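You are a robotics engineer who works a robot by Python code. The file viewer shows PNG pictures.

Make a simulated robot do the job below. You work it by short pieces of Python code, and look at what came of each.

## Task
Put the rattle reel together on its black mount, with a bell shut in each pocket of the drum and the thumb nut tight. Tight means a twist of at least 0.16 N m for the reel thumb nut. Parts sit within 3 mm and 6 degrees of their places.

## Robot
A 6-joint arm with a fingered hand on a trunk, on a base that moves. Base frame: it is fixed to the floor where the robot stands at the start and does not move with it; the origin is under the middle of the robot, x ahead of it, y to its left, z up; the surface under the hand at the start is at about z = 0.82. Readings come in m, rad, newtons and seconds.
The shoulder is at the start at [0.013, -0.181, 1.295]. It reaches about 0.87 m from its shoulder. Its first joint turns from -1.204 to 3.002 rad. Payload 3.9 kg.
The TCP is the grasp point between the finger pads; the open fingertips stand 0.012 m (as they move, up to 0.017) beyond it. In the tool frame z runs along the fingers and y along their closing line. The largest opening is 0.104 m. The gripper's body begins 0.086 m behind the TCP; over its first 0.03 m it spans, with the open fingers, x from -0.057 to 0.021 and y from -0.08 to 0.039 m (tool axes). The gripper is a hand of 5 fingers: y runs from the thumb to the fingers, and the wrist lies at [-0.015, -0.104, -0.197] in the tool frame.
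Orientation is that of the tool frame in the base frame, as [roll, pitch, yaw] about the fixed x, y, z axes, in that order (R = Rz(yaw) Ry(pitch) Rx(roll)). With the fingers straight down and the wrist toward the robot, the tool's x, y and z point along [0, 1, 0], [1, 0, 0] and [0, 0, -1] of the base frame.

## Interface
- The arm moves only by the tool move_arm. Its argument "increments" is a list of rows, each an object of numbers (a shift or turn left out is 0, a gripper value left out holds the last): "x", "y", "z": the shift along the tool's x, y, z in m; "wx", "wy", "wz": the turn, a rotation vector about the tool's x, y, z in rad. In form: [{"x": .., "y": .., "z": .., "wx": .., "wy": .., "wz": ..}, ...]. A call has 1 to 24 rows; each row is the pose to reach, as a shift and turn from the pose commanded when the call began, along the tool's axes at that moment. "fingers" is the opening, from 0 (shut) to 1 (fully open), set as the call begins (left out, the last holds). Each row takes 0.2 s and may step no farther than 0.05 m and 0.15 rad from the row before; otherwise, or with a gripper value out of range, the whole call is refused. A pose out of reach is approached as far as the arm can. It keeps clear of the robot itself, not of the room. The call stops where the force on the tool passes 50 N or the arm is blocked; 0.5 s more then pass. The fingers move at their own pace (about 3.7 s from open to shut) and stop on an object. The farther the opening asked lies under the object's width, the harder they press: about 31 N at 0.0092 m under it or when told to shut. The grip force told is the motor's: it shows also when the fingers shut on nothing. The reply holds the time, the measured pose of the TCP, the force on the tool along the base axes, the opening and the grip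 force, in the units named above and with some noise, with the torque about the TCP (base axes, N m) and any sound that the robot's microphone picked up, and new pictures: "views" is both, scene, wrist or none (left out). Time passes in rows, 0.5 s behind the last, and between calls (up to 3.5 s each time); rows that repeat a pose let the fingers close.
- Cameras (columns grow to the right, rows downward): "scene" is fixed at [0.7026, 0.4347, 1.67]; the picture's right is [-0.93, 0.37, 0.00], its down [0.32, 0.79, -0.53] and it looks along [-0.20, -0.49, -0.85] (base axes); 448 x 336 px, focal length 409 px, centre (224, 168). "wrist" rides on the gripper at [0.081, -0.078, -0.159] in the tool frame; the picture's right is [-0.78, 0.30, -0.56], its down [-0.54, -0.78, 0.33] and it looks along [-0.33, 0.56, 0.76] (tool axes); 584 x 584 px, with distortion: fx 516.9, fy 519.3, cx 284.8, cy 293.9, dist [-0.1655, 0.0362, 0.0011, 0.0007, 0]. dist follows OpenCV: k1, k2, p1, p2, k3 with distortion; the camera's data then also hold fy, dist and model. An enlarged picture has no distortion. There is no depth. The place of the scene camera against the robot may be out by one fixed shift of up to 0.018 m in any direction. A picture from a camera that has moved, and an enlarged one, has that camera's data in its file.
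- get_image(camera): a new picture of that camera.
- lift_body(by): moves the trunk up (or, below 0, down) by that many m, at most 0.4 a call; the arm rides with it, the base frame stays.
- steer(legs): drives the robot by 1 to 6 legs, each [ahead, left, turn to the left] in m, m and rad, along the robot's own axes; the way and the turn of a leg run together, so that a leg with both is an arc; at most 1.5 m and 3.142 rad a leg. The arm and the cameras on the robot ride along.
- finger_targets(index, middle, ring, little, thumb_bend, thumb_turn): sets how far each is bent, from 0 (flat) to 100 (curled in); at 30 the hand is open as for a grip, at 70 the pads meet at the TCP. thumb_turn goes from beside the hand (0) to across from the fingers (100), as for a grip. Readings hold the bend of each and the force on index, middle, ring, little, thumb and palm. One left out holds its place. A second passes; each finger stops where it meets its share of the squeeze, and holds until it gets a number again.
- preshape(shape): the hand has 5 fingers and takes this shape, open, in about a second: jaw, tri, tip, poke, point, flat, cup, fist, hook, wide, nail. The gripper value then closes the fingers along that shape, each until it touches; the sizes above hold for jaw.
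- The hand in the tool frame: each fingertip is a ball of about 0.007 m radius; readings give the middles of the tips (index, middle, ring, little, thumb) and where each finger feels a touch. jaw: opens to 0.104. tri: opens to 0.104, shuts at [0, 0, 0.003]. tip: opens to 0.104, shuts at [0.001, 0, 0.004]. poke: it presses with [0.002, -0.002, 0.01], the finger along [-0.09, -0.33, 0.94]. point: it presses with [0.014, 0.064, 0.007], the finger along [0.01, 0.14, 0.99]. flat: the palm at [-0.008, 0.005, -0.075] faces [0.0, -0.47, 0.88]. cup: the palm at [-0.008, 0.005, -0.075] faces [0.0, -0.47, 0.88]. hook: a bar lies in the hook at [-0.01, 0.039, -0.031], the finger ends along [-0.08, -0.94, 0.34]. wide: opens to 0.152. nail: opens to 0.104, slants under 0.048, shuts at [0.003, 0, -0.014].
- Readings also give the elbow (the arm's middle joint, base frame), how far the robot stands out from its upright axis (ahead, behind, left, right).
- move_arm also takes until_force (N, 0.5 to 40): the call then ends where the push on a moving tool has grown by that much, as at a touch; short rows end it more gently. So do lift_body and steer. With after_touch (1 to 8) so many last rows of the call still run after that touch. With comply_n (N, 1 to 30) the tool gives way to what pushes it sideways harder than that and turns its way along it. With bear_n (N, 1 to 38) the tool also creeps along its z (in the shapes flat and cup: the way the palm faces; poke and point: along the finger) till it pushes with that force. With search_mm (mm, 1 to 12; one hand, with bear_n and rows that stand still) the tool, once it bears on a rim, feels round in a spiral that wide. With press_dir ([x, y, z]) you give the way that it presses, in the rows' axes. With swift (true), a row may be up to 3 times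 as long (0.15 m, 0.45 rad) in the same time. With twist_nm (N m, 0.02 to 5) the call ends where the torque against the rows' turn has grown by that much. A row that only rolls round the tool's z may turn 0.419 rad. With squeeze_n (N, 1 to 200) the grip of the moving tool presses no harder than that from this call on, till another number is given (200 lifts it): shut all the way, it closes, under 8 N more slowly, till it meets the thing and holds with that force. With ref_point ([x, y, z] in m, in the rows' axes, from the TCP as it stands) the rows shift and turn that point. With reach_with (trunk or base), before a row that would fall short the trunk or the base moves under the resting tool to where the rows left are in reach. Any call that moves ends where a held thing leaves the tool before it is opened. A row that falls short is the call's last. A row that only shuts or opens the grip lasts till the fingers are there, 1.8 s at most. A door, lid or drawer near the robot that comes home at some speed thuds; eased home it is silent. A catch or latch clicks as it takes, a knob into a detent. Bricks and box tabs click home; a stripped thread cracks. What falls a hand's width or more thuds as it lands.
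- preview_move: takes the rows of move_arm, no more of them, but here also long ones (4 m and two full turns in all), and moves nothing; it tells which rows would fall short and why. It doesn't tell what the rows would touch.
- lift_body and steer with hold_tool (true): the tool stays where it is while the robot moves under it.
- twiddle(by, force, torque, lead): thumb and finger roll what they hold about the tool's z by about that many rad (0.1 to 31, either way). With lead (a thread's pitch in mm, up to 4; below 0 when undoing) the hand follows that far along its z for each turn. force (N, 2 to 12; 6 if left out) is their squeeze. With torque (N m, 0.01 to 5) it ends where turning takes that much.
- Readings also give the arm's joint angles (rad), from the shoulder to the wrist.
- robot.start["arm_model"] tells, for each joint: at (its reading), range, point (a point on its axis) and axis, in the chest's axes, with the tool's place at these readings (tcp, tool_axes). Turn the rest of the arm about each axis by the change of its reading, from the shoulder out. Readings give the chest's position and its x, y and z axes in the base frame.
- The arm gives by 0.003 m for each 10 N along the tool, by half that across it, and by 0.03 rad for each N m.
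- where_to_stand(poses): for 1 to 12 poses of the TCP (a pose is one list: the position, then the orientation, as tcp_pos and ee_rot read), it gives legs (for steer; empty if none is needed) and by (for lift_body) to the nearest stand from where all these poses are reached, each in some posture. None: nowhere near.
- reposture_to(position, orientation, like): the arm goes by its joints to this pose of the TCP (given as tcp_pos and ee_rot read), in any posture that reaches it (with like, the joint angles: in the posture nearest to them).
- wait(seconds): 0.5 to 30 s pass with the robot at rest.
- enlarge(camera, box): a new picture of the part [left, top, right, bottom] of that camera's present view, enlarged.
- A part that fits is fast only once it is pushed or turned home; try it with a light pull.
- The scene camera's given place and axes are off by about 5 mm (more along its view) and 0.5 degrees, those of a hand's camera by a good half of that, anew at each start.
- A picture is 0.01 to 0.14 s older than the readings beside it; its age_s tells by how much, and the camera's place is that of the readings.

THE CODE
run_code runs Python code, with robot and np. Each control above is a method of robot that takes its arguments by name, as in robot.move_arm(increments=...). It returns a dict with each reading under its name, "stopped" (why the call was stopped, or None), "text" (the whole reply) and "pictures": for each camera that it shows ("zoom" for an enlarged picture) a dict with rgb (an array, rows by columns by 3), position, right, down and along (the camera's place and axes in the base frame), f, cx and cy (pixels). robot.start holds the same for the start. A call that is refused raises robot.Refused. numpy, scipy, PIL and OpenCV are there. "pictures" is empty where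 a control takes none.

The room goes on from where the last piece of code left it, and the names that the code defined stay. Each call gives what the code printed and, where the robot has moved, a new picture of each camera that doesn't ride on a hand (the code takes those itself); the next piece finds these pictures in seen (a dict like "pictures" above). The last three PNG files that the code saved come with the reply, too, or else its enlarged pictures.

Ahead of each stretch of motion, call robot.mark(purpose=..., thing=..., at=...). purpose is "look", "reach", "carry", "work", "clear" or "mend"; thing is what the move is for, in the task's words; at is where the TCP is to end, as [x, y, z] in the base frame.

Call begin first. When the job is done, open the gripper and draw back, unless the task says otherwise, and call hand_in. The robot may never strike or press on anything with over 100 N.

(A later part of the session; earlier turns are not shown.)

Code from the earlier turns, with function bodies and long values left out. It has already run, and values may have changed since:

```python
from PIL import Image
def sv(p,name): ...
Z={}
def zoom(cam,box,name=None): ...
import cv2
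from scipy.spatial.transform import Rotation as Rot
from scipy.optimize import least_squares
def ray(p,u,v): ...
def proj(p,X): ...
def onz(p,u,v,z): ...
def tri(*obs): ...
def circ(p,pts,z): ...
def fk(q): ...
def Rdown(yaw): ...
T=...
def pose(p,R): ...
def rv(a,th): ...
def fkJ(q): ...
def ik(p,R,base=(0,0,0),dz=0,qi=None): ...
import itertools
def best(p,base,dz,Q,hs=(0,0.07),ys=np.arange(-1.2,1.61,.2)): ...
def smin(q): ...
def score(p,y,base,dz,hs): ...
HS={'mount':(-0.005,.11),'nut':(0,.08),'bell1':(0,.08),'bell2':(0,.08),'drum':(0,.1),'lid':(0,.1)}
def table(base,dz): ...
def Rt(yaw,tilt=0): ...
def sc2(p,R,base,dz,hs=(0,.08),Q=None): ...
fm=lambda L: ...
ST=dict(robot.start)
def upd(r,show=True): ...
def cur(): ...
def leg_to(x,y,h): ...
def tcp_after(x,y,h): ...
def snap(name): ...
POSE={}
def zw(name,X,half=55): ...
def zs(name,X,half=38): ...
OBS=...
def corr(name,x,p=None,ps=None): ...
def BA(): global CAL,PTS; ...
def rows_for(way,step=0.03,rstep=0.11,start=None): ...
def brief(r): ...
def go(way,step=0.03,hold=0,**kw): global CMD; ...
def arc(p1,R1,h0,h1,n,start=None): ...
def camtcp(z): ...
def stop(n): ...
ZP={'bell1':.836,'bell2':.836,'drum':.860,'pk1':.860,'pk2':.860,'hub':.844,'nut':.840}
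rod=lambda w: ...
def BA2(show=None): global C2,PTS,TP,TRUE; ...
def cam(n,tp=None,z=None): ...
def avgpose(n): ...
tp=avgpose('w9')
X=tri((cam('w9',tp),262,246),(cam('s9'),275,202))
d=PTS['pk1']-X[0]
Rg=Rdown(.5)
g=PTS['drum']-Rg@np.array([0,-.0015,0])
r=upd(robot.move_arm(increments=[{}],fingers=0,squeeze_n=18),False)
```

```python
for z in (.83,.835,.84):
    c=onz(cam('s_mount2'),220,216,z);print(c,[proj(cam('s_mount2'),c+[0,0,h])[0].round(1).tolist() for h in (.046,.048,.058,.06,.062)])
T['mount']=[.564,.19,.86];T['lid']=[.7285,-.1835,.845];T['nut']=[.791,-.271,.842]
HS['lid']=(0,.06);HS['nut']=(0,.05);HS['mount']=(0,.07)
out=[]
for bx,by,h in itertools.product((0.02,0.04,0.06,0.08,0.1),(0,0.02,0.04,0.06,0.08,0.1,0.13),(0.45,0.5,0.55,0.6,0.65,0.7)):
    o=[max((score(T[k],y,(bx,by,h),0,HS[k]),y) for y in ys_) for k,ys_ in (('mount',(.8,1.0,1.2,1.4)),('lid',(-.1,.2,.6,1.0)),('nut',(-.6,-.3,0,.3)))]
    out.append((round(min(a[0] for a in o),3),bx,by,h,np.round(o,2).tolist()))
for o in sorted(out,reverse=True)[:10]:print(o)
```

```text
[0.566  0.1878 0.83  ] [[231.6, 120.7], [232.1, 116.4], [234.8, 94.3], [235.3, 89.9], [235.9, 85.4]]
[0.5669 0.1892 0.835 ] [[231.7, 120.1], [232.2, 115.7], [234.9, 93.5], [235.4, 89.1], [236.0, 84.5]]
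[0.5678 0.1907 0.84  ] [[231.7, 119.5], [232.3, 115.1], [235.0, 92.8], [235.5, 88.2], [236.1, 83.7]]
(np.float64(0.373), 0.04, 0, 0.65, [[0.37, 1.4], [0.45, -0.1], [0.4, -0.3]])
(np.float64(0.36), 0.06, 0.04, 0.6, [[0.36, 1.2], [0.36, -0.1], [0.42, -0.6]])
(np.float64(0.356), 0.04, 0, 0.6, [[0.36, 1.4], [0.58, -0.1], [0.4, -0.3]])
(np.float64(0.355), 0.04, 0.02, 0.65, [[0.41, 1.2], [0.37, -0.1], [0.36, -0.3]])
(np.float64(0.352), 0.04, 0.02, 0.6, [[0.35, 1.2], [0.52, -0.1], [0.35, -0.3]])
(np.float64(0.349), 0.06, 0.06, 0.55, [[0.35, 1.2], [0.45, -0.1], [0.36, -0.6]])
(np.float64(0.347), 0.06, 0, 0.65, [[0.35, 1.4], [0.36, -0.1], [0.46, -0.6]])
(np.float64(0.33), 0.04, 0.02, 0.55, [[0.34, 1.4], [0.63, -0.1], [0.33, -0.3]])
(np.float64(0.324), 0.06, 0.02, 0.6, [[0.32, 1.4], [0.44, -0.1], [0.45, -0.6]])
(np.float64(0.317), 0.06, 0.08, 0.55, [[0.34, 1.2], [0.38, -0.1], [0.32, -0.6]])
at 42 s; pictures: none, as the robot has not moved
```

```python
CMD=avgpose('w12');GR=CMD
B2=(0.05,0.04,0.58)
up=CMD[0]+[-.01,0.01,0];up[2]=.95
robot.mark(purpose='carry',thing='drum',at=[.567,.189,.94])
go(arc(up,CMD[1],.03,-.02,6))
r=upd(robot.steer(legs=[leg_to(*B2)]))
snap('W13');zw('w13',[.567,.189,.87],80);zw('w13d',cur()[0],130);
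```

```text
clock: 43.2
tcp_pos: [0.6746, -0.0742, 0.9529]
ee_rot: [-3.136, 0.0, 2.069]
contact_force: [0.0, -0.2, -1.0]
ft_torque: [-0.04, 0.03, -0.01]
opening: 0.0484
grasp_force: 17.6
shape: tri
bend: [51.0, 51.0, 100.0, 100.0, 52.0, 100.0]
finger forces: [8.1, 8.8, 0.0, 0.1, 16.9, 0.0]
fingertips: [[0.0091, 0.0326, 0.0045], [-0.0085, 0.0324, 0.0039], [-0.025, -0.004, -0.066], [-0.0374, -0.0059, -0.0709], [0.0001, -0.0339, 0.0032]]
touch: [[0.0079, 0.027, 0.0043], [-0.0067, 0.0274, 0.0043], -, -, [-0.0002, -0.0297, 0.0028]]
joint angles: [0.41, 0.037, 0.0, 1.813, 0.201, -1.59, -0.216]
joints allow a turn about the tool's z of: [0.698, -1.222]
err mm [-0.6045 -1.9026  2.9   ] rot [-0.0014 -0.0019 -0.0002]
clock: 44.9
tcp_pos: [0.6143, 0.1555, 0.9513]
ee_rot: [-3.134, -0.001, 2.434]
contact_force: [0.0, 0.6, -1.3]
ft_torque: [0.0, 0.01, 0.01]
opening: 0.0484
grasp_force: 18.3
shape: tri
bend: [51.0, 51.0, 100.0, 100.0, 52.0, 100.0]
finger forces: [8.3, 8.6, 0.0, 0.1, 17.0, 0.0]
fingertips: [[0.0091, 0.0326, 0.0045], [-0.0085, 0.0324, 0.0039], [-0.025, -0.004, -0.066], [-0.0374, -0.0059, -0.0709], [0.0013, -0.0341, 0.0038]]
touch: [[0.0081, 0.0281, 0.0036], [-0.0075, 0.0264, 0.0042], -, -, [0.0012, -0.0289, 0.0031]]
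joint angles: [0.41, 0.04, 0.0, 1.812, 0.204, -1.59, -0.215]
elbow: [0.3006, -0.0282, 1.0029]
trunk travel left (down, up): [-0.398, 0.059]
robot x, y, heading: [0.0526, 0.0437, 0.582]
stands out: [0.601, 0.322, 0.284, 0.296]
chest position: [0.0331, 0.023, 1.2939]
chest axes: [[0.8349, 0.5502, -0.0122], [-0.5502, 0.835, 0.0028], [0.0117, 0.0043, 0.9999]]
w13 (584, 584, 3) 1680.4 993.8 24.9
w13d (584, 584, 3) 1112.2 314.8 75.6
at 45 s; pictures: scene, W13.png, w13.png, w13d.png
```

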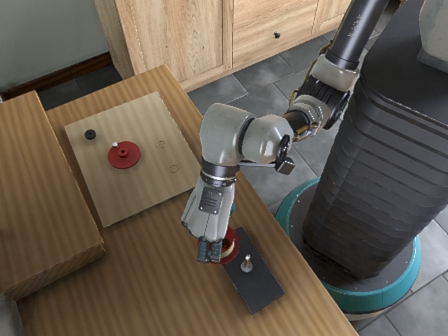

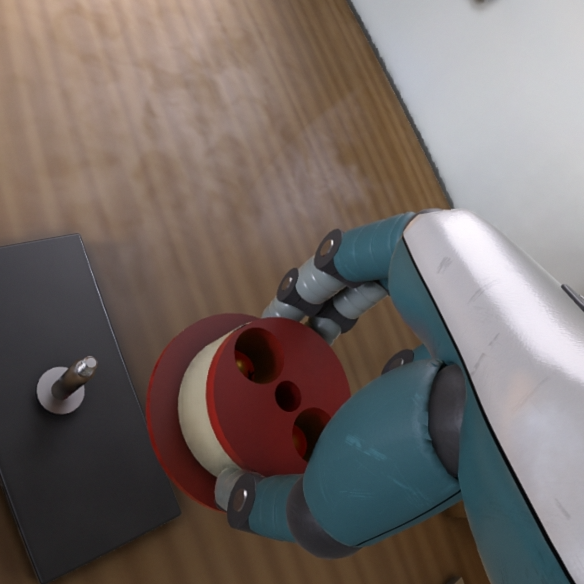

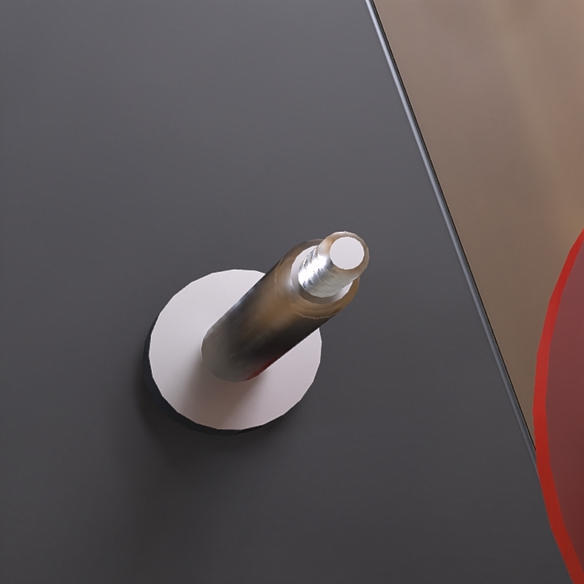

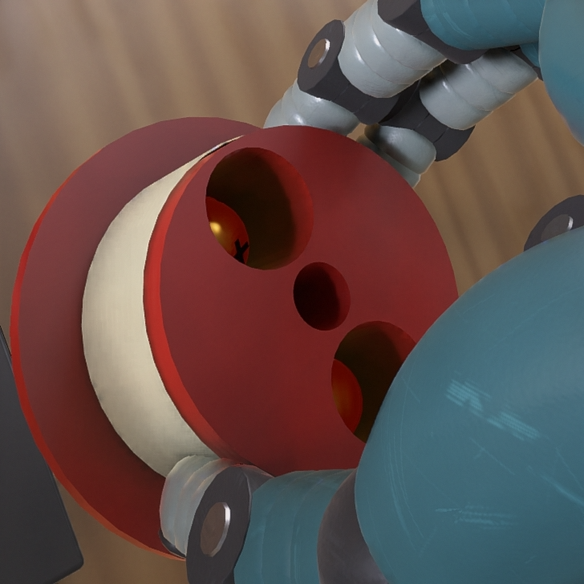

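```python
OBS['tip']=[('w13',346.5,252.5),('s_mount2',235.5,80)];OBS['collar']=[('w13',235,349.5),('s_mount2',220,216)];OBS['sh']=[('w13',322,275.5),('s_mount2',233,110)]
PTS['tip']=np.array([.567,.189,.9]);PTS['collar']=np.array([.567,.189,.836]);PTS['sh']=np.array([.567,.189,.886])
OBS['drum2']=[('w12',290.5,288),('s12',247,174)];PTS['drum2']=PTS['drum'].copy();ZP['drum2']=.86
BA2(['tip','collar','sh','drum2'])
I3=(np.zeros(3),np.eye(3))
p,R=TRUE[12];dtop=R.T@(PTS['drum2']-p);print('drum top in tool at grasp',dtop,'axis',R.T@[0,0,-1.])
print('now',onz(cam('w13d',I3),321.5,296,dtop[2]))
def red_edge(n,ctr,rad,angs,zc,tp=I3,w=.004):
    c=cam(n,tp);im=Z[n]['rgb'].astype(float);red=(im[...,0]-im[...,1])/(im[...,0]+im[...,1]+10);out=[]
    from scipy.ndimage import map_coordinates
    for a in angs:
        rr=np.linspace(rad-w,rad+w,161);P=np.c_[ctr[0]+rr*np.cos(a),ctr[1]+rr*np.sin(a),np.full(161,zc)];uv=proj(c,P)
        if uv.min()<1 or uv.max()>582:continue
        s=map_coordinates(red,[uv[:,1],uv[:,0]],order=1)
        if s[:15].mean()-s[-15:].mean()<.2:continue
        th=(s[:15].mean()+s[-15:].mean())/2;i=np.where(s>th)[0][-1];out.append(uv[i])
    return out
def fitR(c,pts,z,rad):
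    P=np.array([onz(c,u,v,z)[:2] for u,v in pts]);s=least_squares(lambda x:np.linalg.norm(P-x,axis=1)-rad,P.mean(0)*0+circ(c,pts,z)[0]);return s.x,np.std(s.fun)
for n in ('w12','w13d'):
    e=red_edge(n,(0,0),.04,np.radians(np.arange(-70,70,5)),dtop[2]+.031,w=.003);print(n,len(e),circ(cam(n,I3),e,dtop[2]+.031),fitR(cam(n,I3),e,dtop[2]+.031,.04))
```

```text
cal [-0.0005  0.0051  0.002  -0.0005  0.0006 -0.004   0.0089 -0.0026 -0.0107 -0.0053 -0.005  -0.0077] cost 12.853214903129388 dof 82 maxres 1.7085717751471965
tip [0.5673 0.1902 0.901 ] [0.0008 0.0007 0.0019]
collar [0.5671 0.1901 0.8367] [0.0008 0.0007 0.0022]
sh [0.5673 0.1902 0.8881] [0.0008 0.0007 0.0019]
drum2 [ 0.6857 -0.0824  0.8603] [0.0005 0.0006 0.0006]
{'heldbell': array([ 0.0006, -0.0014,  0.0042])}
last stop 13 [0.6148 0.1554 0.9514] [-0.0052 -0.0049 -1.    ]
drum top in tool at grasp [-0.0002  0.0007 -0.0083] axis [-0.0022  0.0066  1.    ]
now [ 0.0005  0.0006 -0.0083]
w12 16 (array([-0.0014,  0.0008]), np.float64(0.0822), np.float64(9e-05)) (array([0.0001, 0.0007]), np.float64(0.0003108497012451332))
w13d 10 (array([ 0.0021, -0.0006]), np.float64(0.0777), np.float64(5e-05)) (array([0.0011, 0.0001]), np.float64(8.582773516682992e-05))
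at 45 s; pictures: none, as the robot has not moved
```

```python
AXL=np.array([.5672,.1902,0]);Rm=Rdown(1.05)
CMD=TRUE[13]
doff=np.array([.0008,.0005,0]);tg=AXL-Rm@doff;tg[2]=.932
way=arc(tg,Rm,0.0,.012,5)
pv=robot.preview_move(increments=rows_for(way+[(tg-[0,0,.075],Rm)]));print(pv['text'])
assert 'every row' in pv['text']
robot.mark(purpose='carry',thing='drum',at=tg.tolist())
go(way)
zw('w14',cur()[0],150);zs('s14',[.567,.19,.87],45);snap('W14');print(avgpose('w14')[0],tg)
```

```text
every row is in reach
fingertips at the last pose, as now bent (base frame): [[0.574, 0.222, 0.853], [0.588, 0.213, 0.853], [0.585, 0.174, 0.923], [0.594, 0.166, 0.928], [0.548, 0.161, 0.854]]
clock: 46.2
tcp_pos: [0.5662, 0.189, 0.9311]
ee_rot: [3.14, -0.005, 2.618]
contact_force: [-0.4, -0.2, -0.8]
ft_torque: [-0.02, -0.02, 0.01]
opening: 0.0484
grasp_force: 18.0
shape: tri
bend: [51.0, 51.0, 100.0, 100.0, 52.0, 100.0]
finger forces: [8.3, 8.6, 0.0, 0.0, 16.9, 0.1]
fingertips: [[0.0091, 0.0326, 0.0045], [-0.0085, 0.0324, 0.0039], [-0.025, -0.004, -0.066], [-0.0374, -0.0059, -0.0709], [0.0013, -0.0341, 0.0038]]
touch: [[0.0085, 0.0278, 0.0039], [-0.0078, 0.0273, 0.0044], -, -, [0.0004, -0.0287, 0.0038]]
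joint angles: [0.353, -0.084, 0.0, 1.847, 0.194, -1.602, -0.394]
joints allow a turn about the tool's z of: [0.175, -1.047]
err mm [-1.4452 -0.3682 -0.9   ] rot [ 0.0039  0.0035 -0.0028]
w14 (584, 584, 3) 954.4 312.0 105.6
s14 (336, 448, 3) 2036.4 139.4 -297.4
[0.5664 0.1887 0.9315] [0.5676 0.1894 0.932 ]
at 46 s; pictures: scene, w14.png, s14.png, W14.png
```

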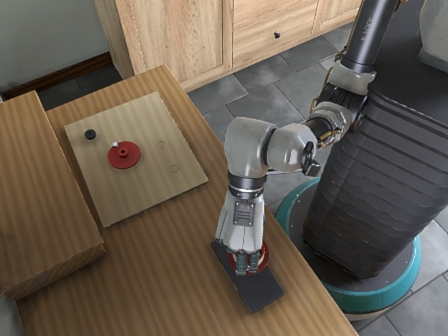

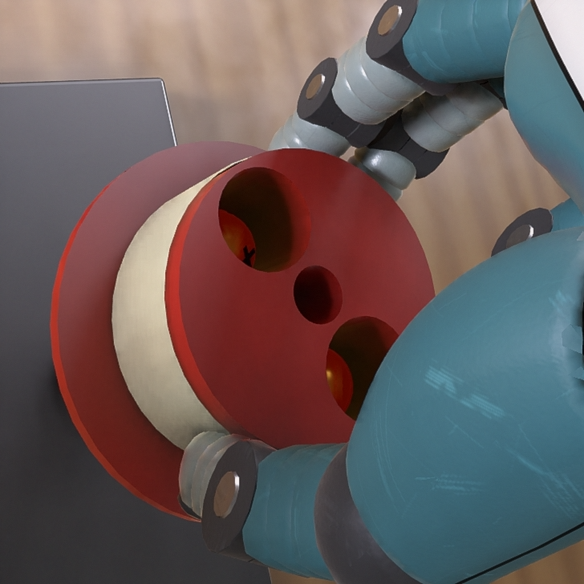

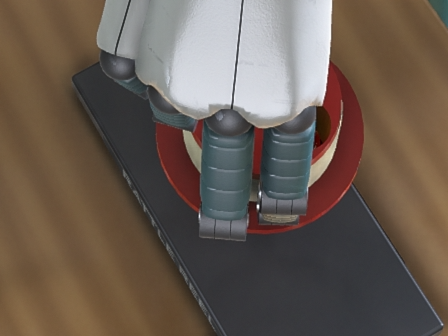

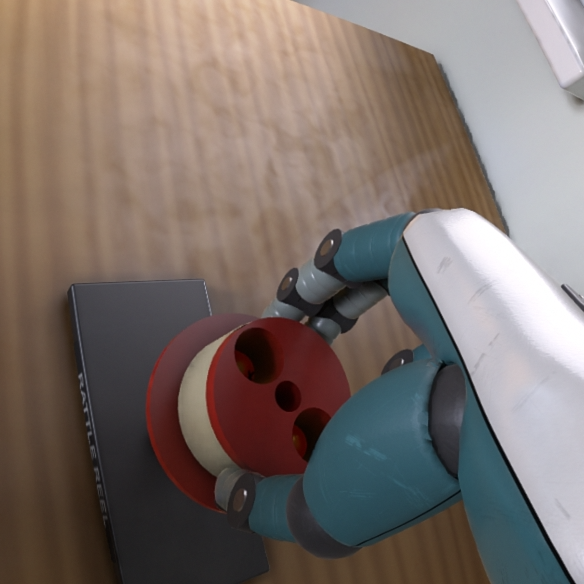

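```python
e=red_edge('s14',(.566,.189),.04,np.radians(np.arange(0,360,5)),.9105,w=.003);print(len(e))
c=cam('s14');P=np.array([onz(c,u,v,.9105)[:2] for u,v in e]);print(np.c_[np.degrees(np.arctan2(*(P-AXL[:2]).T[::-1])),np.linalg.norm(P-AXL[:2],axis=1)*1000].round(1).T)
print(fitR(c,e,.9105,.04),circ(c,e,.9105))
tp=avgpose('w14');print(tp[0]+tp[1]@np.array([.001,.0005,.024]))
```

```text
33
[[  -1.7    3.5    8.6   13.8   19.    24.2   60.6   96.8  102.   107.1  112.2  117.3  122.3  127.4  132.4  137.5  142.5  147.4  152.4  157.3  162.2  167.1
   172.   176.9 -178.3 -173.4 -168.6 -163.8 -159.   -22.2  -17.1  -12.    -6.8]
 [  40.8   40.7   40.8   40.7   40.7   40.7   40.7   40.7   40.5   40.4   40.5   40.1   40.4   39.5   39.6   39.4   39.5   39.5   39.6   39.5   39.5   39.7
    39.6   39.7   39.7   39.9   39.8   39.9   39.8   40.2   40.4   40.5   40.5]]
(array([0.5677, 0.1905]), np.float64(0.00025570285230243453)) (array([0.5677, 0.1904]), np.float64(0.0803), np.float64(0.00025))
[0.5657 0.1897 0.9075]
at 46 s; pictures: none, as the robot has not moved
```

```python
CMD=tp;g=tp[0]+[.0004,.0002,0];g[2]=.859;g0=g.copy();g0[2]=.926
robot.mark(purpose='carry',thing='drum',at=g.tolist())
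go([(g0,Rm),(g,Rm)],step=.005,until_force=8,comply_n=3)
zw('w15',cur()[0],150);zs('s15',[.567,.19,.85],45);print(avgpose('w15')[0])
```

```text
clock: 49.8
tcp_pos: [0.5666, 0.1891, 0.8623]
ee_rot: [3.141, 0.004, 2.617]
contact_force: [-1.3, -0.7, 2.2]
ft_torque: [-0.03, 0.07, 0.01]
opening: 0.0484
grasp_force: 18.0
shape: tri
bend: [51.0, 51.0, 100.0, 100.0, 52.0, 99.0]
finger forces: [8.5, 8.8, 0.1, 0.0, 17.6, 0.1]
fingertips: [[0.0091, 0.0326, 0.0045], [-0.0083, 0.0313, 0.004], [-0.025, -0.004, -0.066], [-0.0374, -0.0059, -0.0709], [0.0023, -0.0342, 0.0039]]
touch: [[0.0082, 0.0281, 0.0033], [-0.0065, 0.0268, 0.0039], -, -, [0.0022, -0.029, 0.0029]]
joint angles: [0.278, -0.073, 0.0, 1.709, 0.204, -1.391, -0.445]
joints allow a turn about the tool's z of: [0.175, -2.094]
err mm [-0.2109  0.1749  3.3   ] rot [-0.0015 -0.0038 -0.0038]
w15 (584, 584, 3) 954.7 316.0 107.4
s15 (336, 448, 3) 2036.4 144.4 -312.4
[0.5674 0.1887 0.8623]
at 50 s; pictures: scene, w15.png, s15.png
```

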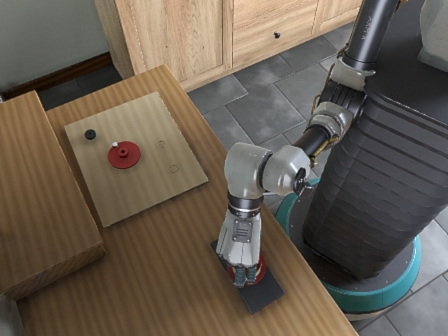

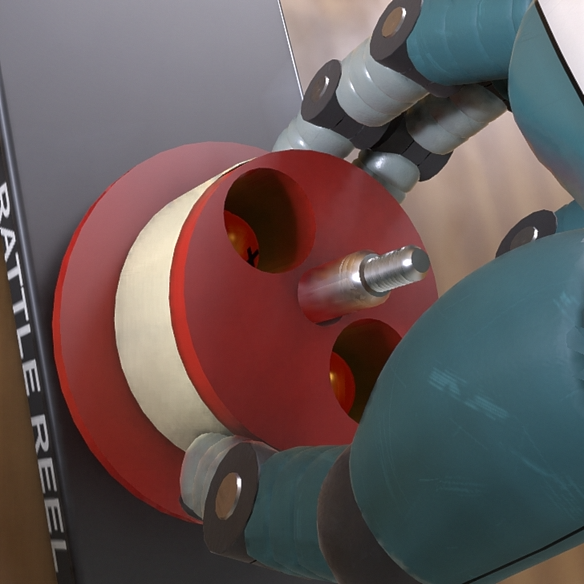

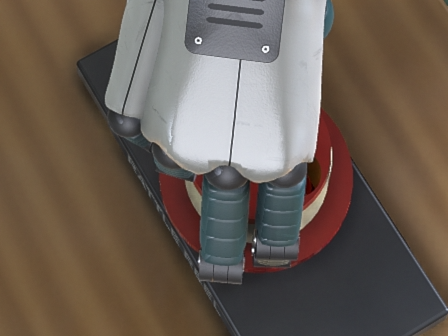

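```python
c=cam('w15',I3);b=onz(c,323,296,-.008);print(b)
for nm,uv in (('tip',(421,260)),('sh',(375,276))):
    o,d=ray(c,*uv);t=(b[:2]-o[:2])@d[:2]/(d[:2]@d[:2]);print(nm,o+t*d)
SEAT1=avgpose('w15');CMD=SEAT1
up=CMD[0].copy();up[2]=.915
robot.mark(purpose='clear',thing='drum',at=up.tolist())
p=CMD[0]
go([(p,CMD[1])]*3+[(p+[0,0,.005],CMD[1]),(p+[0,0,.016],CMD[1]),(p+[0,0,.034],CMD[1]),(up,CMD[1])],fingers=0.72)
zw('w16',[.567,.19,.88],110)
Rl=Rdown(0.0);hl=PTS['hub']-Rl@np.array([0,.001,0]);hl[2]=.875
way=arc(hl,Rl,.04,.06,18)
print(robot.preview_move(increments=rows_for(way))['text'],len(rows_for(way)))
q=ST['joint angles']
for w in way: q,e,m=ik(w[0],w[1],ST['robot x, y, heading'],0,q);print(w[0],q.round(2),round(m,2),round(smin(q),3))
```

```text
[ 0.0001  0.001  -0.008 ]
tip [ 0.0006  0.0014 -0.0373]
sh [ 0.0005  0.0013 -0.0246]
clock: 52.4
tcp_pos: [0.5668, 0.1886, 0.9124]
ee_rot: [3.141, 0.002, 2.617]
contact_force: [0.2, -0.2, -0.1]
ft_torque: [0.0, 0.01, 0.03]
opening: 0.0773
grasp_force: 0.2
shape: tri
bend: [41.0, 41.0, 95.0, 96.0, 40.0, 99.0]
finger forces: [0.0, 0.1, 0.0, 0.0, 0.0, 0.0]
fingertips: [[0.0078, 0.0452, 0.0045], [-0.0078, 0.0451, 0.0041], [-0.0246, -0.0067, -0.0546], [-0.0362, -0.0075, -0.0616], [0.0003, -0.0455, 0.0032]]
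joint angles: [0.325, -0.082, 0.0, 1.813, 0.192, -1.539, -0.412]
joints allow a turn about the tool's z of: [0.175, -1.222]
err mm [-0.6243 -0.0652 -2.6   ] rot [ 0.0007  0.0015 -0.0005]
w16 (584, 584, 3) 1315.6 434.1 15.8
every row is in reach
fingertips at the last pose, as now bent (base frame): [[0.774, -0.173, 0.87], [0.774, -0.189, 0.87], [0.722, -0.206, 0.929], [0.721, -0.217, 0.936], [0.683, -0.182, 0.871]] 18
[0.5679 0.1875 0.9187] [ 0.33 -0.07  0.    1.83  0.2  -1.56 -0.4 ] 0.33 0.108
[0.5698 0.1831 0.9228] [ 0.33 -0.06  0.    1.84  0.2  -1.57 -0.39] 0.34 0.107
[0.5738 0.1738 0.9269] [ 0.33 -0.04  0.    1.86  0.21 -1.57 -0.36] 0.36 0.105
[0.5803 0.1587 0.9305] [ 0.32  0.01  0.    1.88  0.23 -1.57 -0.31] 0.41 0.103
[0.5895 0.1374 0.9334] [ 0.3   0.07  0.    1.91  0.26 -1.57 -0.24] 0.44 0.1
[0.6013 0.1101 0.9353] [ 0.27  0.16  0.    1.93  0.29 -1.55 -0.14] 0.46 0.097
[0.6153 0.0775 0.9358] [ 0.24  0.27  0.    1.95  0.34 -1.51 -0.03] 0.5 0.094
[0.631  0.0411 0.9349] [ 0.19  0.39  0.    1.95  0.38 -1.45  0.1 ] 0.55 0.09
[0.6475 0.0027 0.9325] [ 0.14  0.52  0.    1.93  0.42 -1.38  0.23] 0.58 0.086
[ 0.6641 -0.0357  0.9287] [ 0.09  0.64  0.    1.9   0.45 -1.31  0.36] 0.61 0.081
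[ 0.6797 -0.0721  0.9235] [ 0.05  0.74  0.    1.85  0.48 -1.24  0.48] 0.66 0.077
[ 0.6938 -0.1046  0.9173] [ 0.02  0.81  0.    1.8   0.49 -1.17  0.57] 0.72 0.075
[ 0.7056 -0.132   0.9102] [-0.    0.85  0.    1.74  0.49 -1.13  0.63] 0.78 0.074
[ 0.7147 -0.1533  0.9026] [-0.01  0.87  0.    1.68  0.49 -1.09  0.66] 0.83 0.074
[ 0.7212 -0.1684  0.8949] [-0.    0.87  0.    1.63  0.48 -1.07  0.68] 0.88 0.076
[ 0.7252 -0.1776  0.8874] [ 0.    0.86  0.    1.59  0.47 -1.05  0.69] 0.92 0.078
[ 0.7271 -0.1821  0.8807] [ 0.01  0.85  0.    1.56  0.46 -1.03  0.68] 0.95 0.08
[ 0.7276 -0.1832  0.875 ] [ 0.01  0.84  0.    1.54  0.45 -1.02  0.67] 0.97 0.082
at 52 s; pictures: scene, w16.png
```

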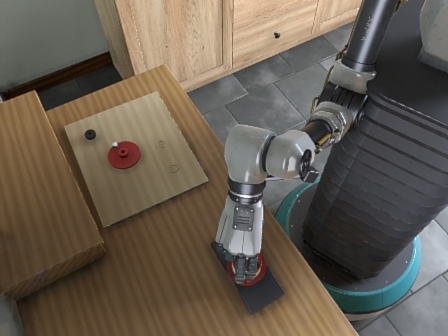

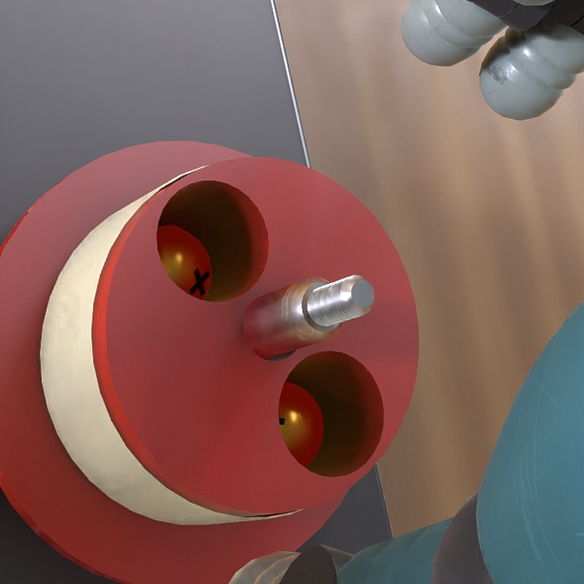

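```python
OBS['tip']+=[('w15',421,260),('w16',363,296)]
CMD=avgpose('w16');Rl=Rdown(0.1);hl=PTS['hub']-Rl@np.array([0,.001,0]);hl[2]=.872
way=arc(hl,Rl,.05,.06,18)
assert 'every row' in robot.preview_move(increments=rows_for(way))['text']
robot.mark(purpose='reach',thing='reel cover',at=hl.tolist())
go(way,fingers=0.33)
zw('w17',PTS['hub']+[0,0,.005],120);zs('s17',PTS['hub'],35);snap('W17');print(avgpose('w17')[0],hl)
```

```text
clock: 56.9
tcp_pos: [0.7299, -0.1812, 0.8729]
ee_rot: [3.14, 0.004, 1.683]
contact_force: [-0.4, 0.0, 0.1]
ft_torque: [0.02, -0.01, 0.04]
opening: 0.0326
grasp_force: 0.0
shape: tri
bend: [56.0, 57.0, 95.0, 96.0, 57.0, 100.0]
finger forces: [0.1, 0.0, 0.0, 0.1, 0.0, 0.0]
fingertips: [[0.0082, 0.0235, 0.0056], [-0.0088, 0.0236, 0.0042], [-0.0246, -0.0067, -0.0546], [-0.0364, -0.0088, -0.0613], [0.0002, -0.0254, 0.0024]]
joint angles: [0.014, 0.853, 0.0, 1.541, 0.529, -0.983, 0.548]
joints allow a turn about the tool's z of: [2.094, -1.396]
err mm [2.2677 2.1211 0.9   ] rot [-0.0038 -0.002   0.0122]
w17 (584, 584, 3) 1200.9 383.4 16.7
s17 (336, 448, 3) 2593.5 889.7 272.6
[ 0.7299 -0.181   0.8733] [ 0.7276 -0.1833  0.872 ]
at 57 s; pictures: scene, w17.png, s17.png, W17.png
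```

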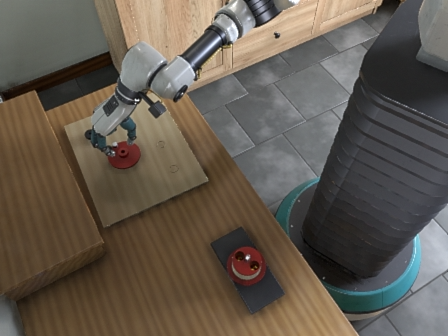

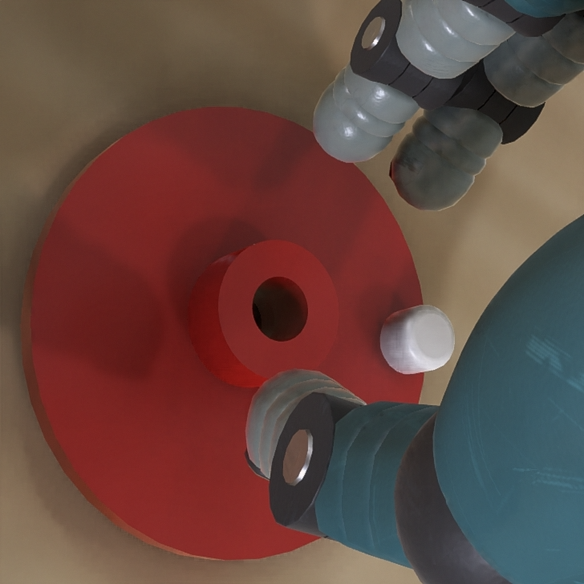

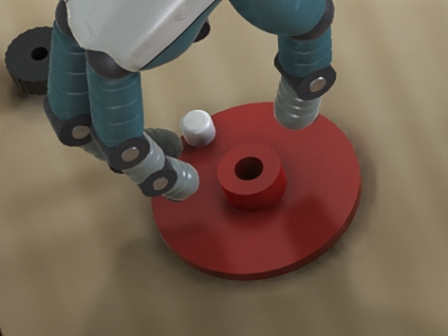

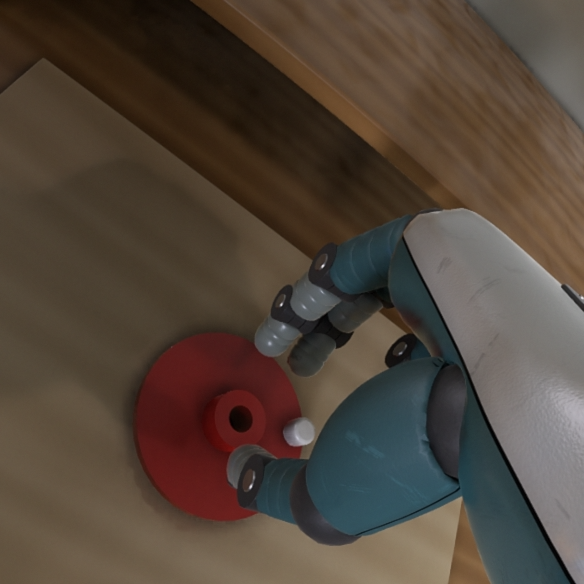

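```python
OBS['hub']+=[('w17',279.5,309)]
BA2(['hub','tip','nut'])
CMD=TRUE[17];p,R=CMD;print(R.T@(PTS['hub']-p))
g=PTS['hub']-Rl@np.array([-.0002,.0003,0]);g[2]=.8465;g0=g.copy();g0[2]=.864
robot.mark(purpose='reach',thing='reel cover',at=g.tolist())
go([(g0,Rl,.01),(g,Rl)],step=.005,until_force=3)
zw('w18',PTS['hub'],120);print(avgpose('w18')[0],g)
```

```text
cal [-0.0004  0.0051  0.0019 -0.0007  0.0005 -0.004   0.009  -0.0024 -0.0107 -0.0054 -0.005  -0.0078] cost 13.410747044104014 dof 88 maxres 1.6911948601728666
hub [ 0.7287 -0.1832  0.8442] [0.0005 0.0005 0.0004]
nut [ 0.7913 -0.2709  0.8409] [0.0006 0.0006 0.0005]
tip [0.5672 0.19   0.9001] [0.0007 0.0005 0.0011]
{'heldbell': array([ 0.0006, -0.0014,  0.0042])}
last stop 17 [ 0.7296 -0.1809  0.8731] [ 0.0014 -0.0023 -1.    ]
[-0.0021 -0.0011  0.0289]
clock: 58.5
tcp_pos: [0.7276, -0.1833, 0.8459]
ee_rot: [-3.141, 0.0, 1.669]
contact_force: [-0.1, -0.3, -0.1]
ft_torque: [-0.02, -0.01, 0.02]
opening: 0.0326
grasp_force: 0.0
shape: tri
bend: [56.0, 57.0, 95.0, 96.0, 57.0, 100.0]
finger forces: [0.0, 0.1, 0.0, 0.1, 0.1, 0.0]
fingertips: [[0.0082, 0.0235, 0.0056], [-0.0088, 0.0236, 0.0042], [-0.0246, -0.0067, -0.0546], [-0.0364, -0.0088, -0.0613], [0.0002, -0.0254, 0.0024]]
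joint angles: [0.026, 0.798, 0.0, 1.475, 0.489, -0.937, 0.522]
joints allow a turn about the tool's z of: [1.92, -1.222]
err mm [-0.8088 -0.2582 -0.6   ] rot [-0.0001  0.0006 -0.0018]
w18 (584, 584, 3) 1208.9 319.1 48.4
[ 0.7285 -0.1829  0.8463] [ 0.7284 -0.183   0.8465]
at 58 s; pictures: scene, w18.png
```

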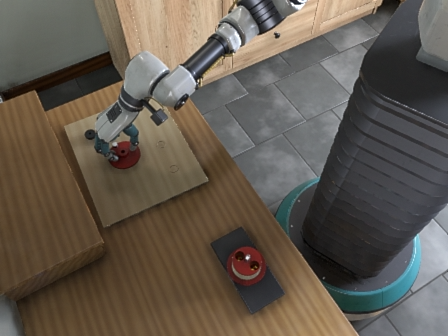

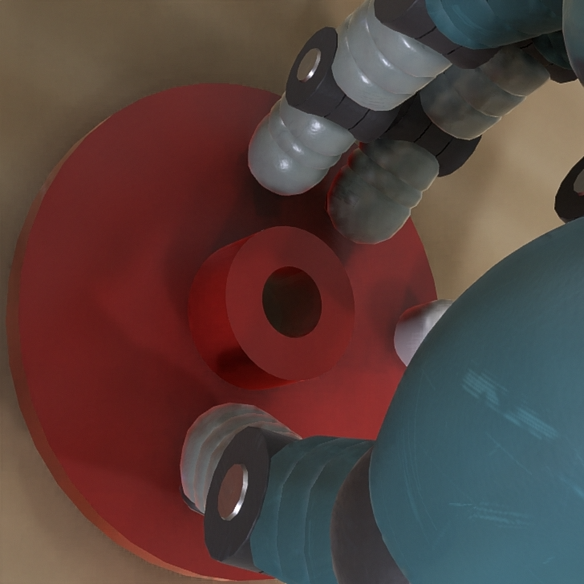

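```python
g=g-[0,0,.001]
go([(g,Rl)],hold=6,fingers=0,squeeze_n=14)
zw('w19',PTS['hub'],120);zs('s19',PTS['hub'],35);print(avgpose('w19')[0],g)
```

```text
clock: 60.2
tcp_pos: [0.7279, -0.1829, 0.8457]
ee_rot: [-3.141, 0.0, 1.669]
contact_force: [0.7, 0.4, -0.2]
mean force: [0.19, 0.15, 0.25]
ft_torque: [0.01, -0.01, -0.03]
opening: 0.0135
grasp_force: 10.2
shape: tri
bend: [65.0, 65.0, 100.0, 100.0, 63.0, 100.0]
finger forces: [5.1, 3.9, 0.0, 0.0, 9.8, 0.1]
fingertips: [[0.009, 0.0135, 0.004], [-0.0091, 0.0131, 0.0042], [-0.0252, -0.007, -0.0634], [-0.0353, -0.0067, -0.068], [0.0002, -0.0167, 0.0027]]
touch: [[0.0071, 0.0088, 0.0036], [-0.0071, 0.0094, 0.0038], -, -, [0.0, -0.0118, 0.0026]]
joint angles: [0.03, 0.794, 0.0, 1.471, 0.485, -0.937, 0.52]
joints allow a turn about the tool's z of: [1.92, -1.222]
err mm [-0.5088  0.1418  0.2   ] rot [-0.0001  0.0006 -0.0018]
w19 (584, 584, 3) 1208.5 316.5 46.1
s19 (336, 448, 3) 2593.5 889.7 272.6
[ 0.7288 -0.1825  0.8461] [ 0.7284 -0.183   0.8455]
at 60 s; pictures: scene, w19.png, s19.png
```

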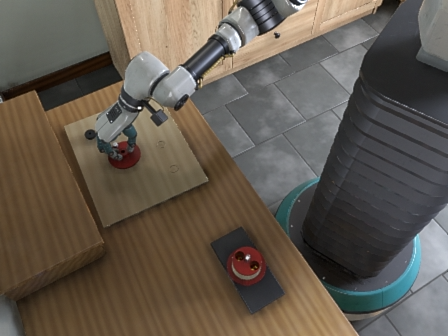

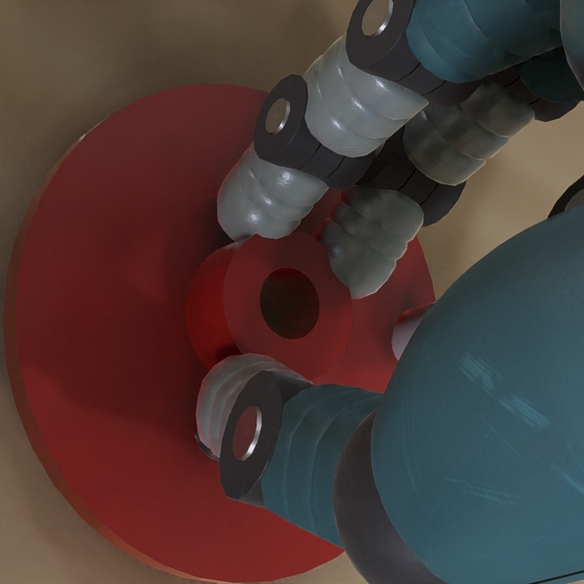

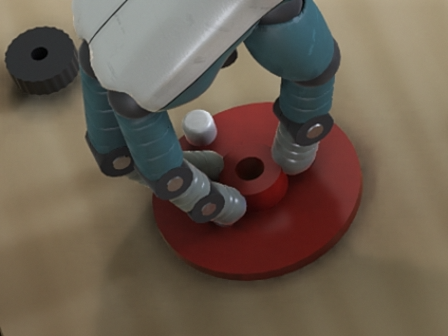

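```python
GL=avgpose('w19')
tg=AXL-Rm@np.array([0,0,0]);tg[2]=.926
s0=(CMD[0]+[0,0,.012],Rl)
way=[(CMD[0]+[0,0,.004],Rl),s0]+arc(tg+[.0012,.0012,0],Rm,.11,.04,20,start=s0)
print(np.array([w[0] for w in way])[-8:])
assert 'every row' in robot.preview_move(increments=rows_for(way))['text']
robot.mark(purpose='carry',thing='reel cover',at=tg.tolist())
go(way)
zw('w20',cur()[0]-[0,0,.01],150);zs('s20',[.567,.19,.88],45);snap('W20');print(avgpose('w20')[0],tg)
```

```text
[[0.6062 0.1029 0.9501]
 [0.5949 0.1295 0.948 ]
 [0.5855 0.1513 0.945 ]
 [0.5784 0.1681 0.9413]
 [0.5734 0.1798 0.9373]
 [0.5703 0.187  0.9332]
 [0.5688 0.1905 0.9293]
 [0.5684 0.1914 0.926 ]]
clock: 65.7
tcp_pos: [0.5705, 0.1928, 0.9259]
ee_rot: [-3.138, -0.002, 2.615]
contact_force: [0.1, 0.3, 0.0]
ft_torque: [0.0, 0.0, -0.01]
opening: 0.0141
grasp_force: 12.5
shape: tri
bend: [64.0, 65.0, 100.0, 100.0, 63.0, 100.0]
finger forces: [8.0, 5.9, 0.0, 0.0, 12.5, 0.0]
fingertips: [[0.0085, 0.0137, 0.005], [-0.0088, 0.0138, 0.0035], [-0.0258, -0.0042, -0.0652], [-0.0366, -0.0049, -0.0712], [0.0002, -0.0167, 0.0027]]
touch: [[0.0063, 0.0099, 0.0053], [-0.0057, 0.0093, 0.0041], -, -, [0.0011, -0.0118, 0.0036]]
joint angles: [0.36, -0.084, 0.0, 1.813, 0.19, -1.574, -0.401]
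joints allow a turn about the tool's z of: [0.175, -1.222]
err mm [ 2.1  1.4 -0.1] rot [-0.0021  0.0035 -0.0058]
w20 (584, 584, 3) 952.7 342.0 101.2
s20 (336, 448, 3) 2021.4 140.0 -286.6
[0.5712 0.1922 0.9256] [0.5672 0.1902 0.926 ]
at 66 s; pictures: scene, w20.png, s20.png, W20.png
```

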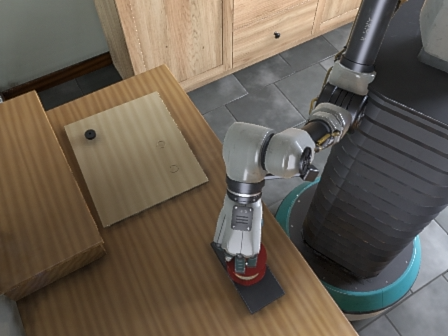

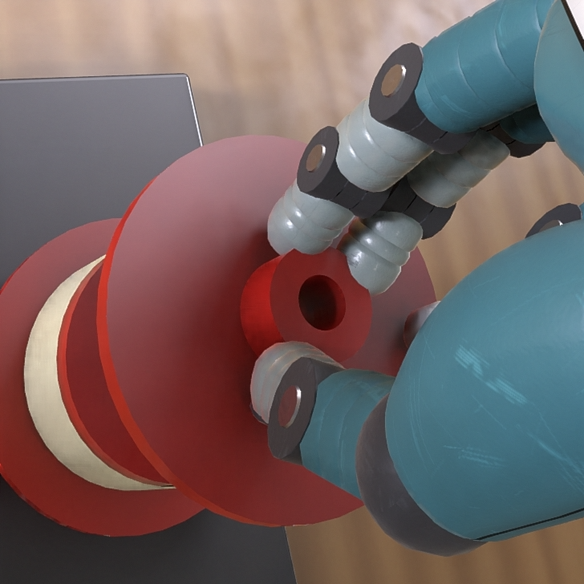

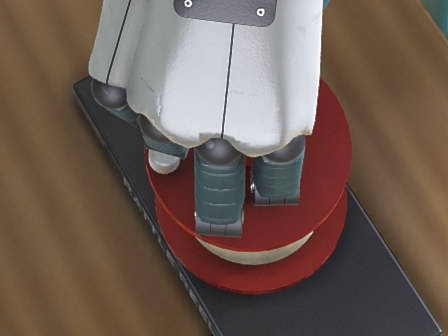

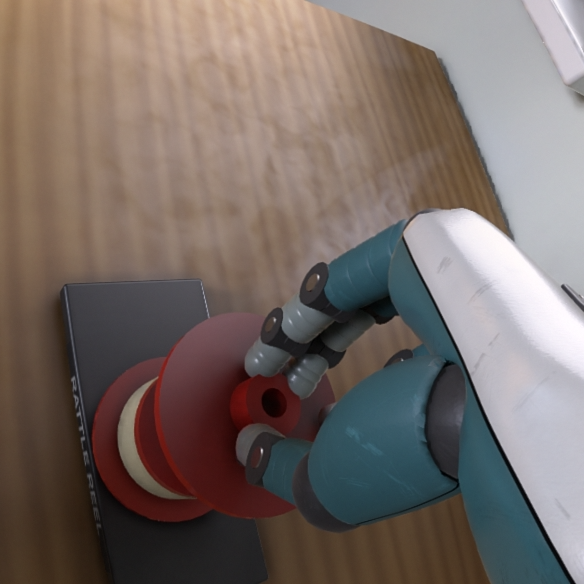

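```python
def overlay(n,c,circles,out):
    im=cv2.resize(Z[n]['rgb'],None,fx=2,fy=2,interpolation=cv2.INTER_CUBIC)
    for ctr,rad,Rr in circles:
        a=np.linspace(0,2*np.pi,73);P=np.array(ctr)+(Rr@np.array([rad*np.cos(a),rad*np.sin(a),0*a])).T
        for u,v in proj(c,P): cv2.circle(im,(int(round(2*u+.5)),int(round(2*v+.5))),1,(0,255,0),-1)
    Image.fromarray(im).save(out)
c=cam('w19',I3);h0=onz(c,289.5,303.5,.0018);print('hub at grasp',h0)
c=cam('w20',I3);h=onz(c,322,302.5,.002);print('hub now',h)
tp=avgpose('w20');p,R=tp;E=np.eye(3)
overlay('w20',c,[(h,.012,E),(h,.0055,E),(h+[0,0,.012],.04,E),(h+[0,0,.012],.012,E),(R.T@(AXL+[0,0,.842]-p),.04,R.T),(R.T@(AXL+[0,0,.842]-p),.03,R.T)],'o1.png')
overlay('w19',cam('w19',I3),[(h0,.012,E),(h0,.0055,E),(h0+[0,0,.012],.04,E),(h0+[0,0,.012],.012,E)],'o2.png')
overlay('s20',cam('s20'),[(p+R@(h+[0,0,.012]),.04,R),(AXL+[0,0,.842],.04,E)],'o3.png')
```

```text
hub at grasp [-0.0002 -0.0001  0.0018]
hub now [-0.0004  0.0004  0.002 ]
at 66 s; pictures: o1.png, o2.png, o3.png
```

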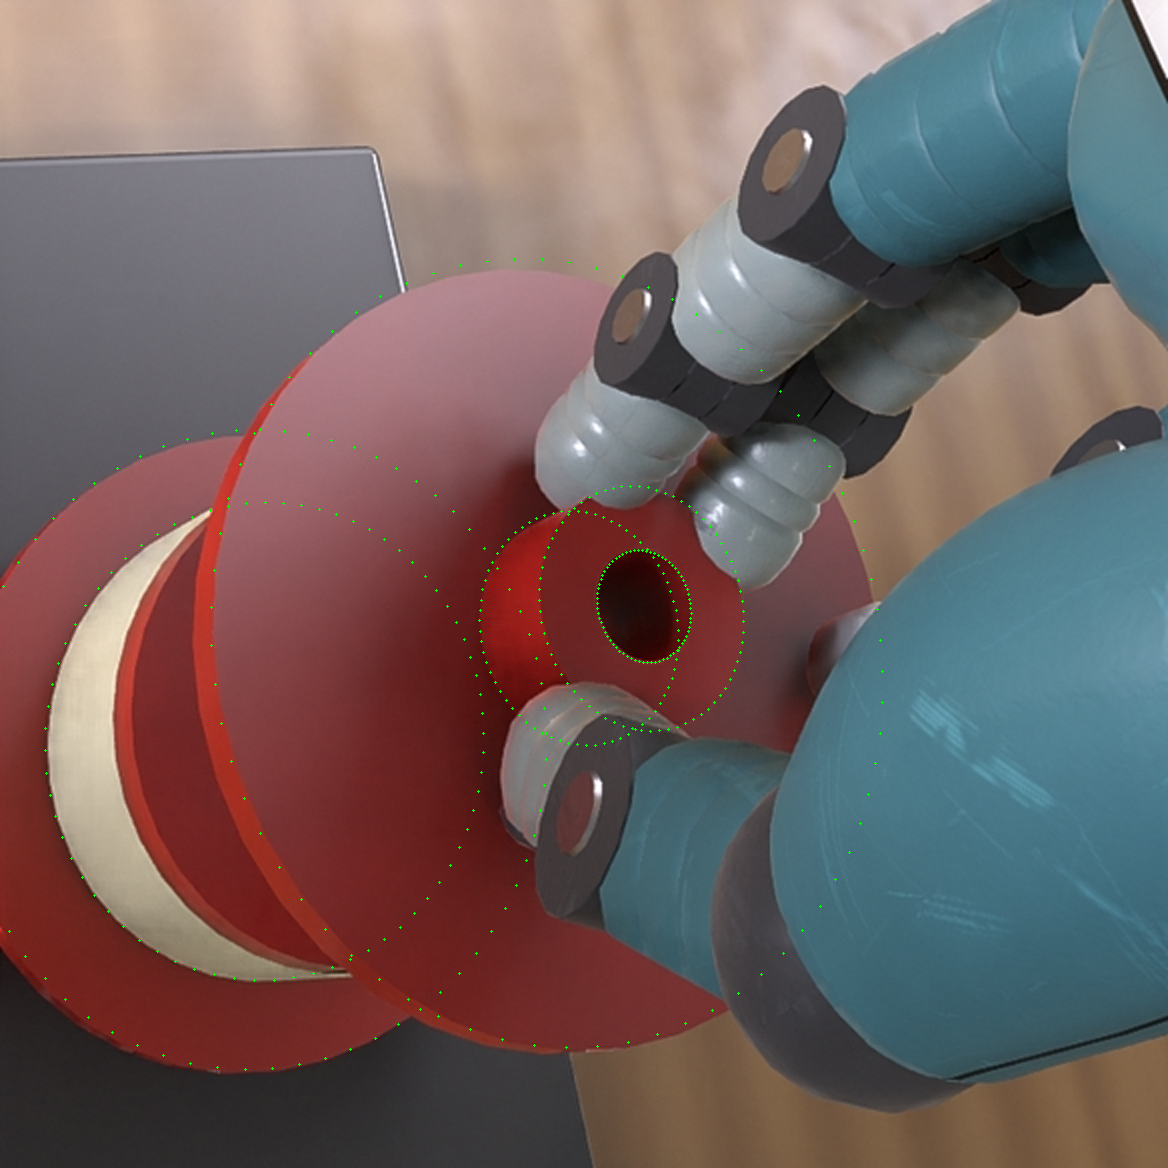

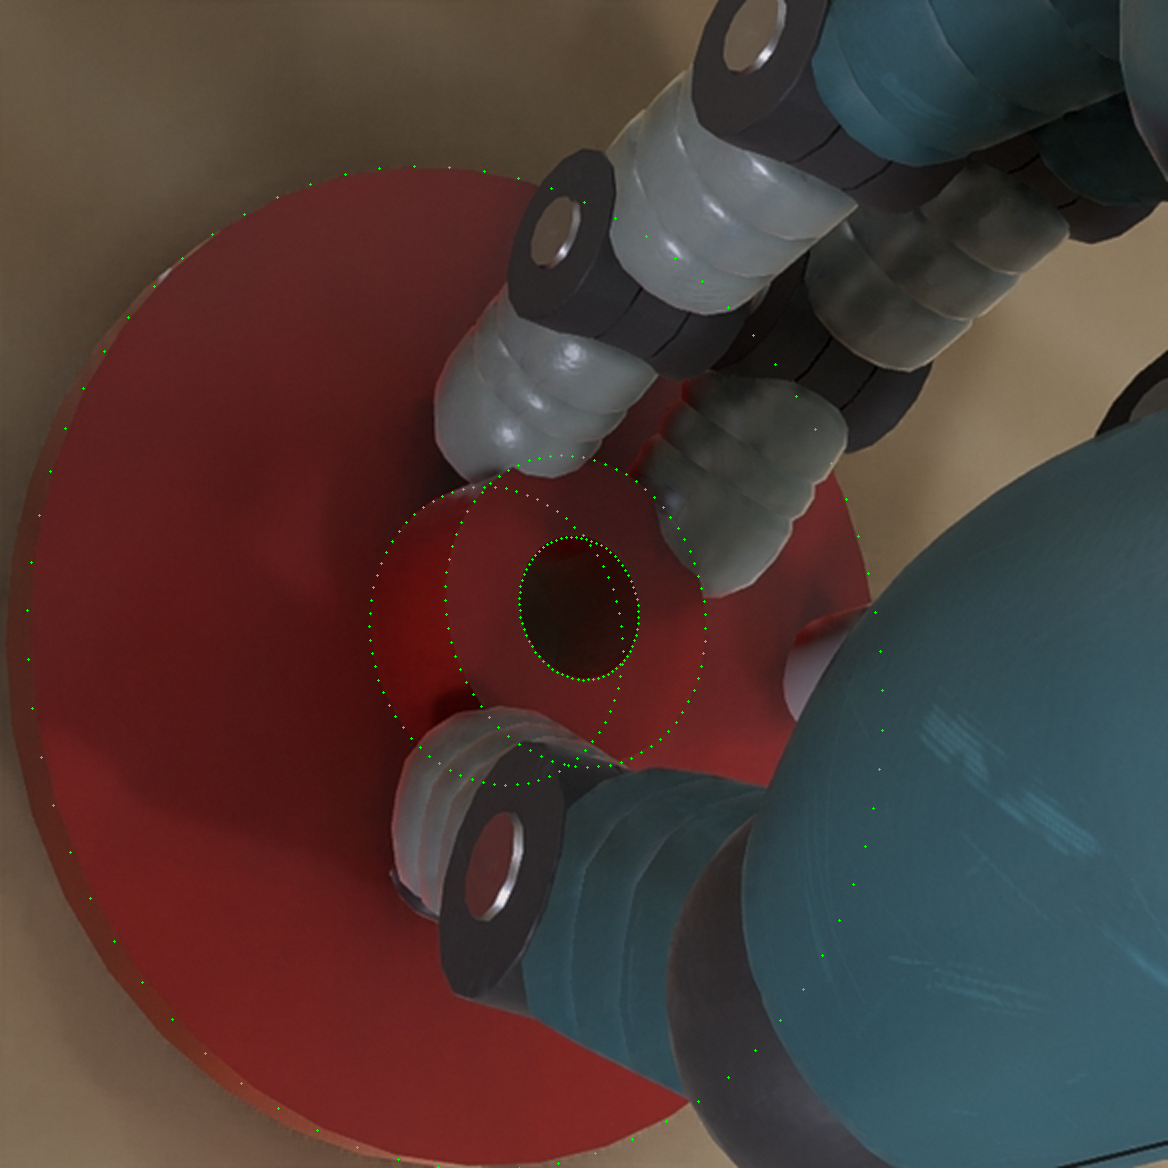

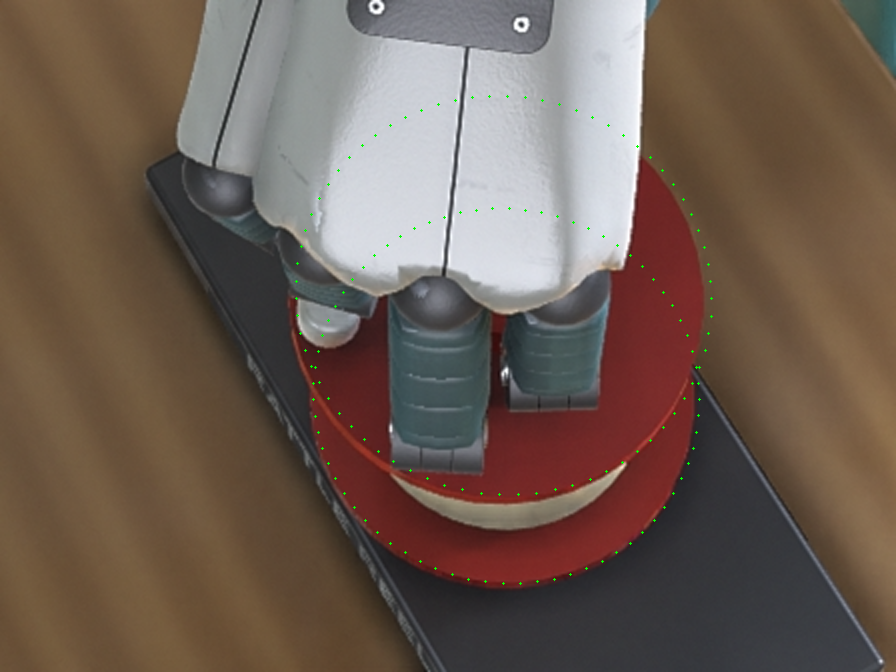

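```python
CMD=tp;g=tp[0]+[-.0044,-.0019,0];g0=g.copy();g0[2]=.9225;g[2]=.8855
robot.mark(purpose='carry',thing='reel cover',at=g.tolist())
go([(g0,Rm,.003),(g,Rm)],step=.004,until_force=4,comply_n=2)
zw('w21',cur()[0],150);zs('s21',[.567,.19,.87],45);print(avgpose('w21')[0])
```

```text
clock: 68.8
tcp_pos: [0.567, 0.1902, 0.8898]
ee_rot: [-3.138, -0.002, 2.615]
contact_force: [-2.2, 0.2, 0.2]
ft_torque: [0.02, 0.01, 0.0]
opening: 0.0142
grasp_force: 13.5
shape: tri
bend: [65.0, 65.0, 100.0, 100.0, 63.0, 100.0]
finger forces: [7.3, 5.5, 0.0, 0.1, 13.1, 0.0]
fingertips: [[0.0105, 0.0116, 0.0039], [-0.009, 0.0133, 0.0039], [-0.0258, -0.0042, -0.0652], [-0.0366, -0.0049, -0.0712], [-0.0014, -0.0166, 0.0032]]
touch: [[0.007, 0.0077, 0.004], [-0.0067, 0.0097, 0.0036], -, -, [0.0, -0.0127, 0.0034]]
joint angles: [0.304, -0.082, 0.0, 1.766, 0.195, -1.477, -0.424]
joints allow a turn about the tool's z of: [0.175, -1.396]
stopped in row 12: the force on the tool changed by as much as was asked; the commanded pose now lies on the row's line, as far along as the tool got
err mm [ 0.1867 -0.0682  4.3   ] rot [-0.0021  0.0035 -0.0058]
w21 (584, 584, 3) 954.1 314.0 103.6
s21 (336, 448, 3) 2036.4 139.4 -297.4
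[0.5676 0.1902 0.8899]
at 69 s; pictures: scene, w21.png, s21.png
```

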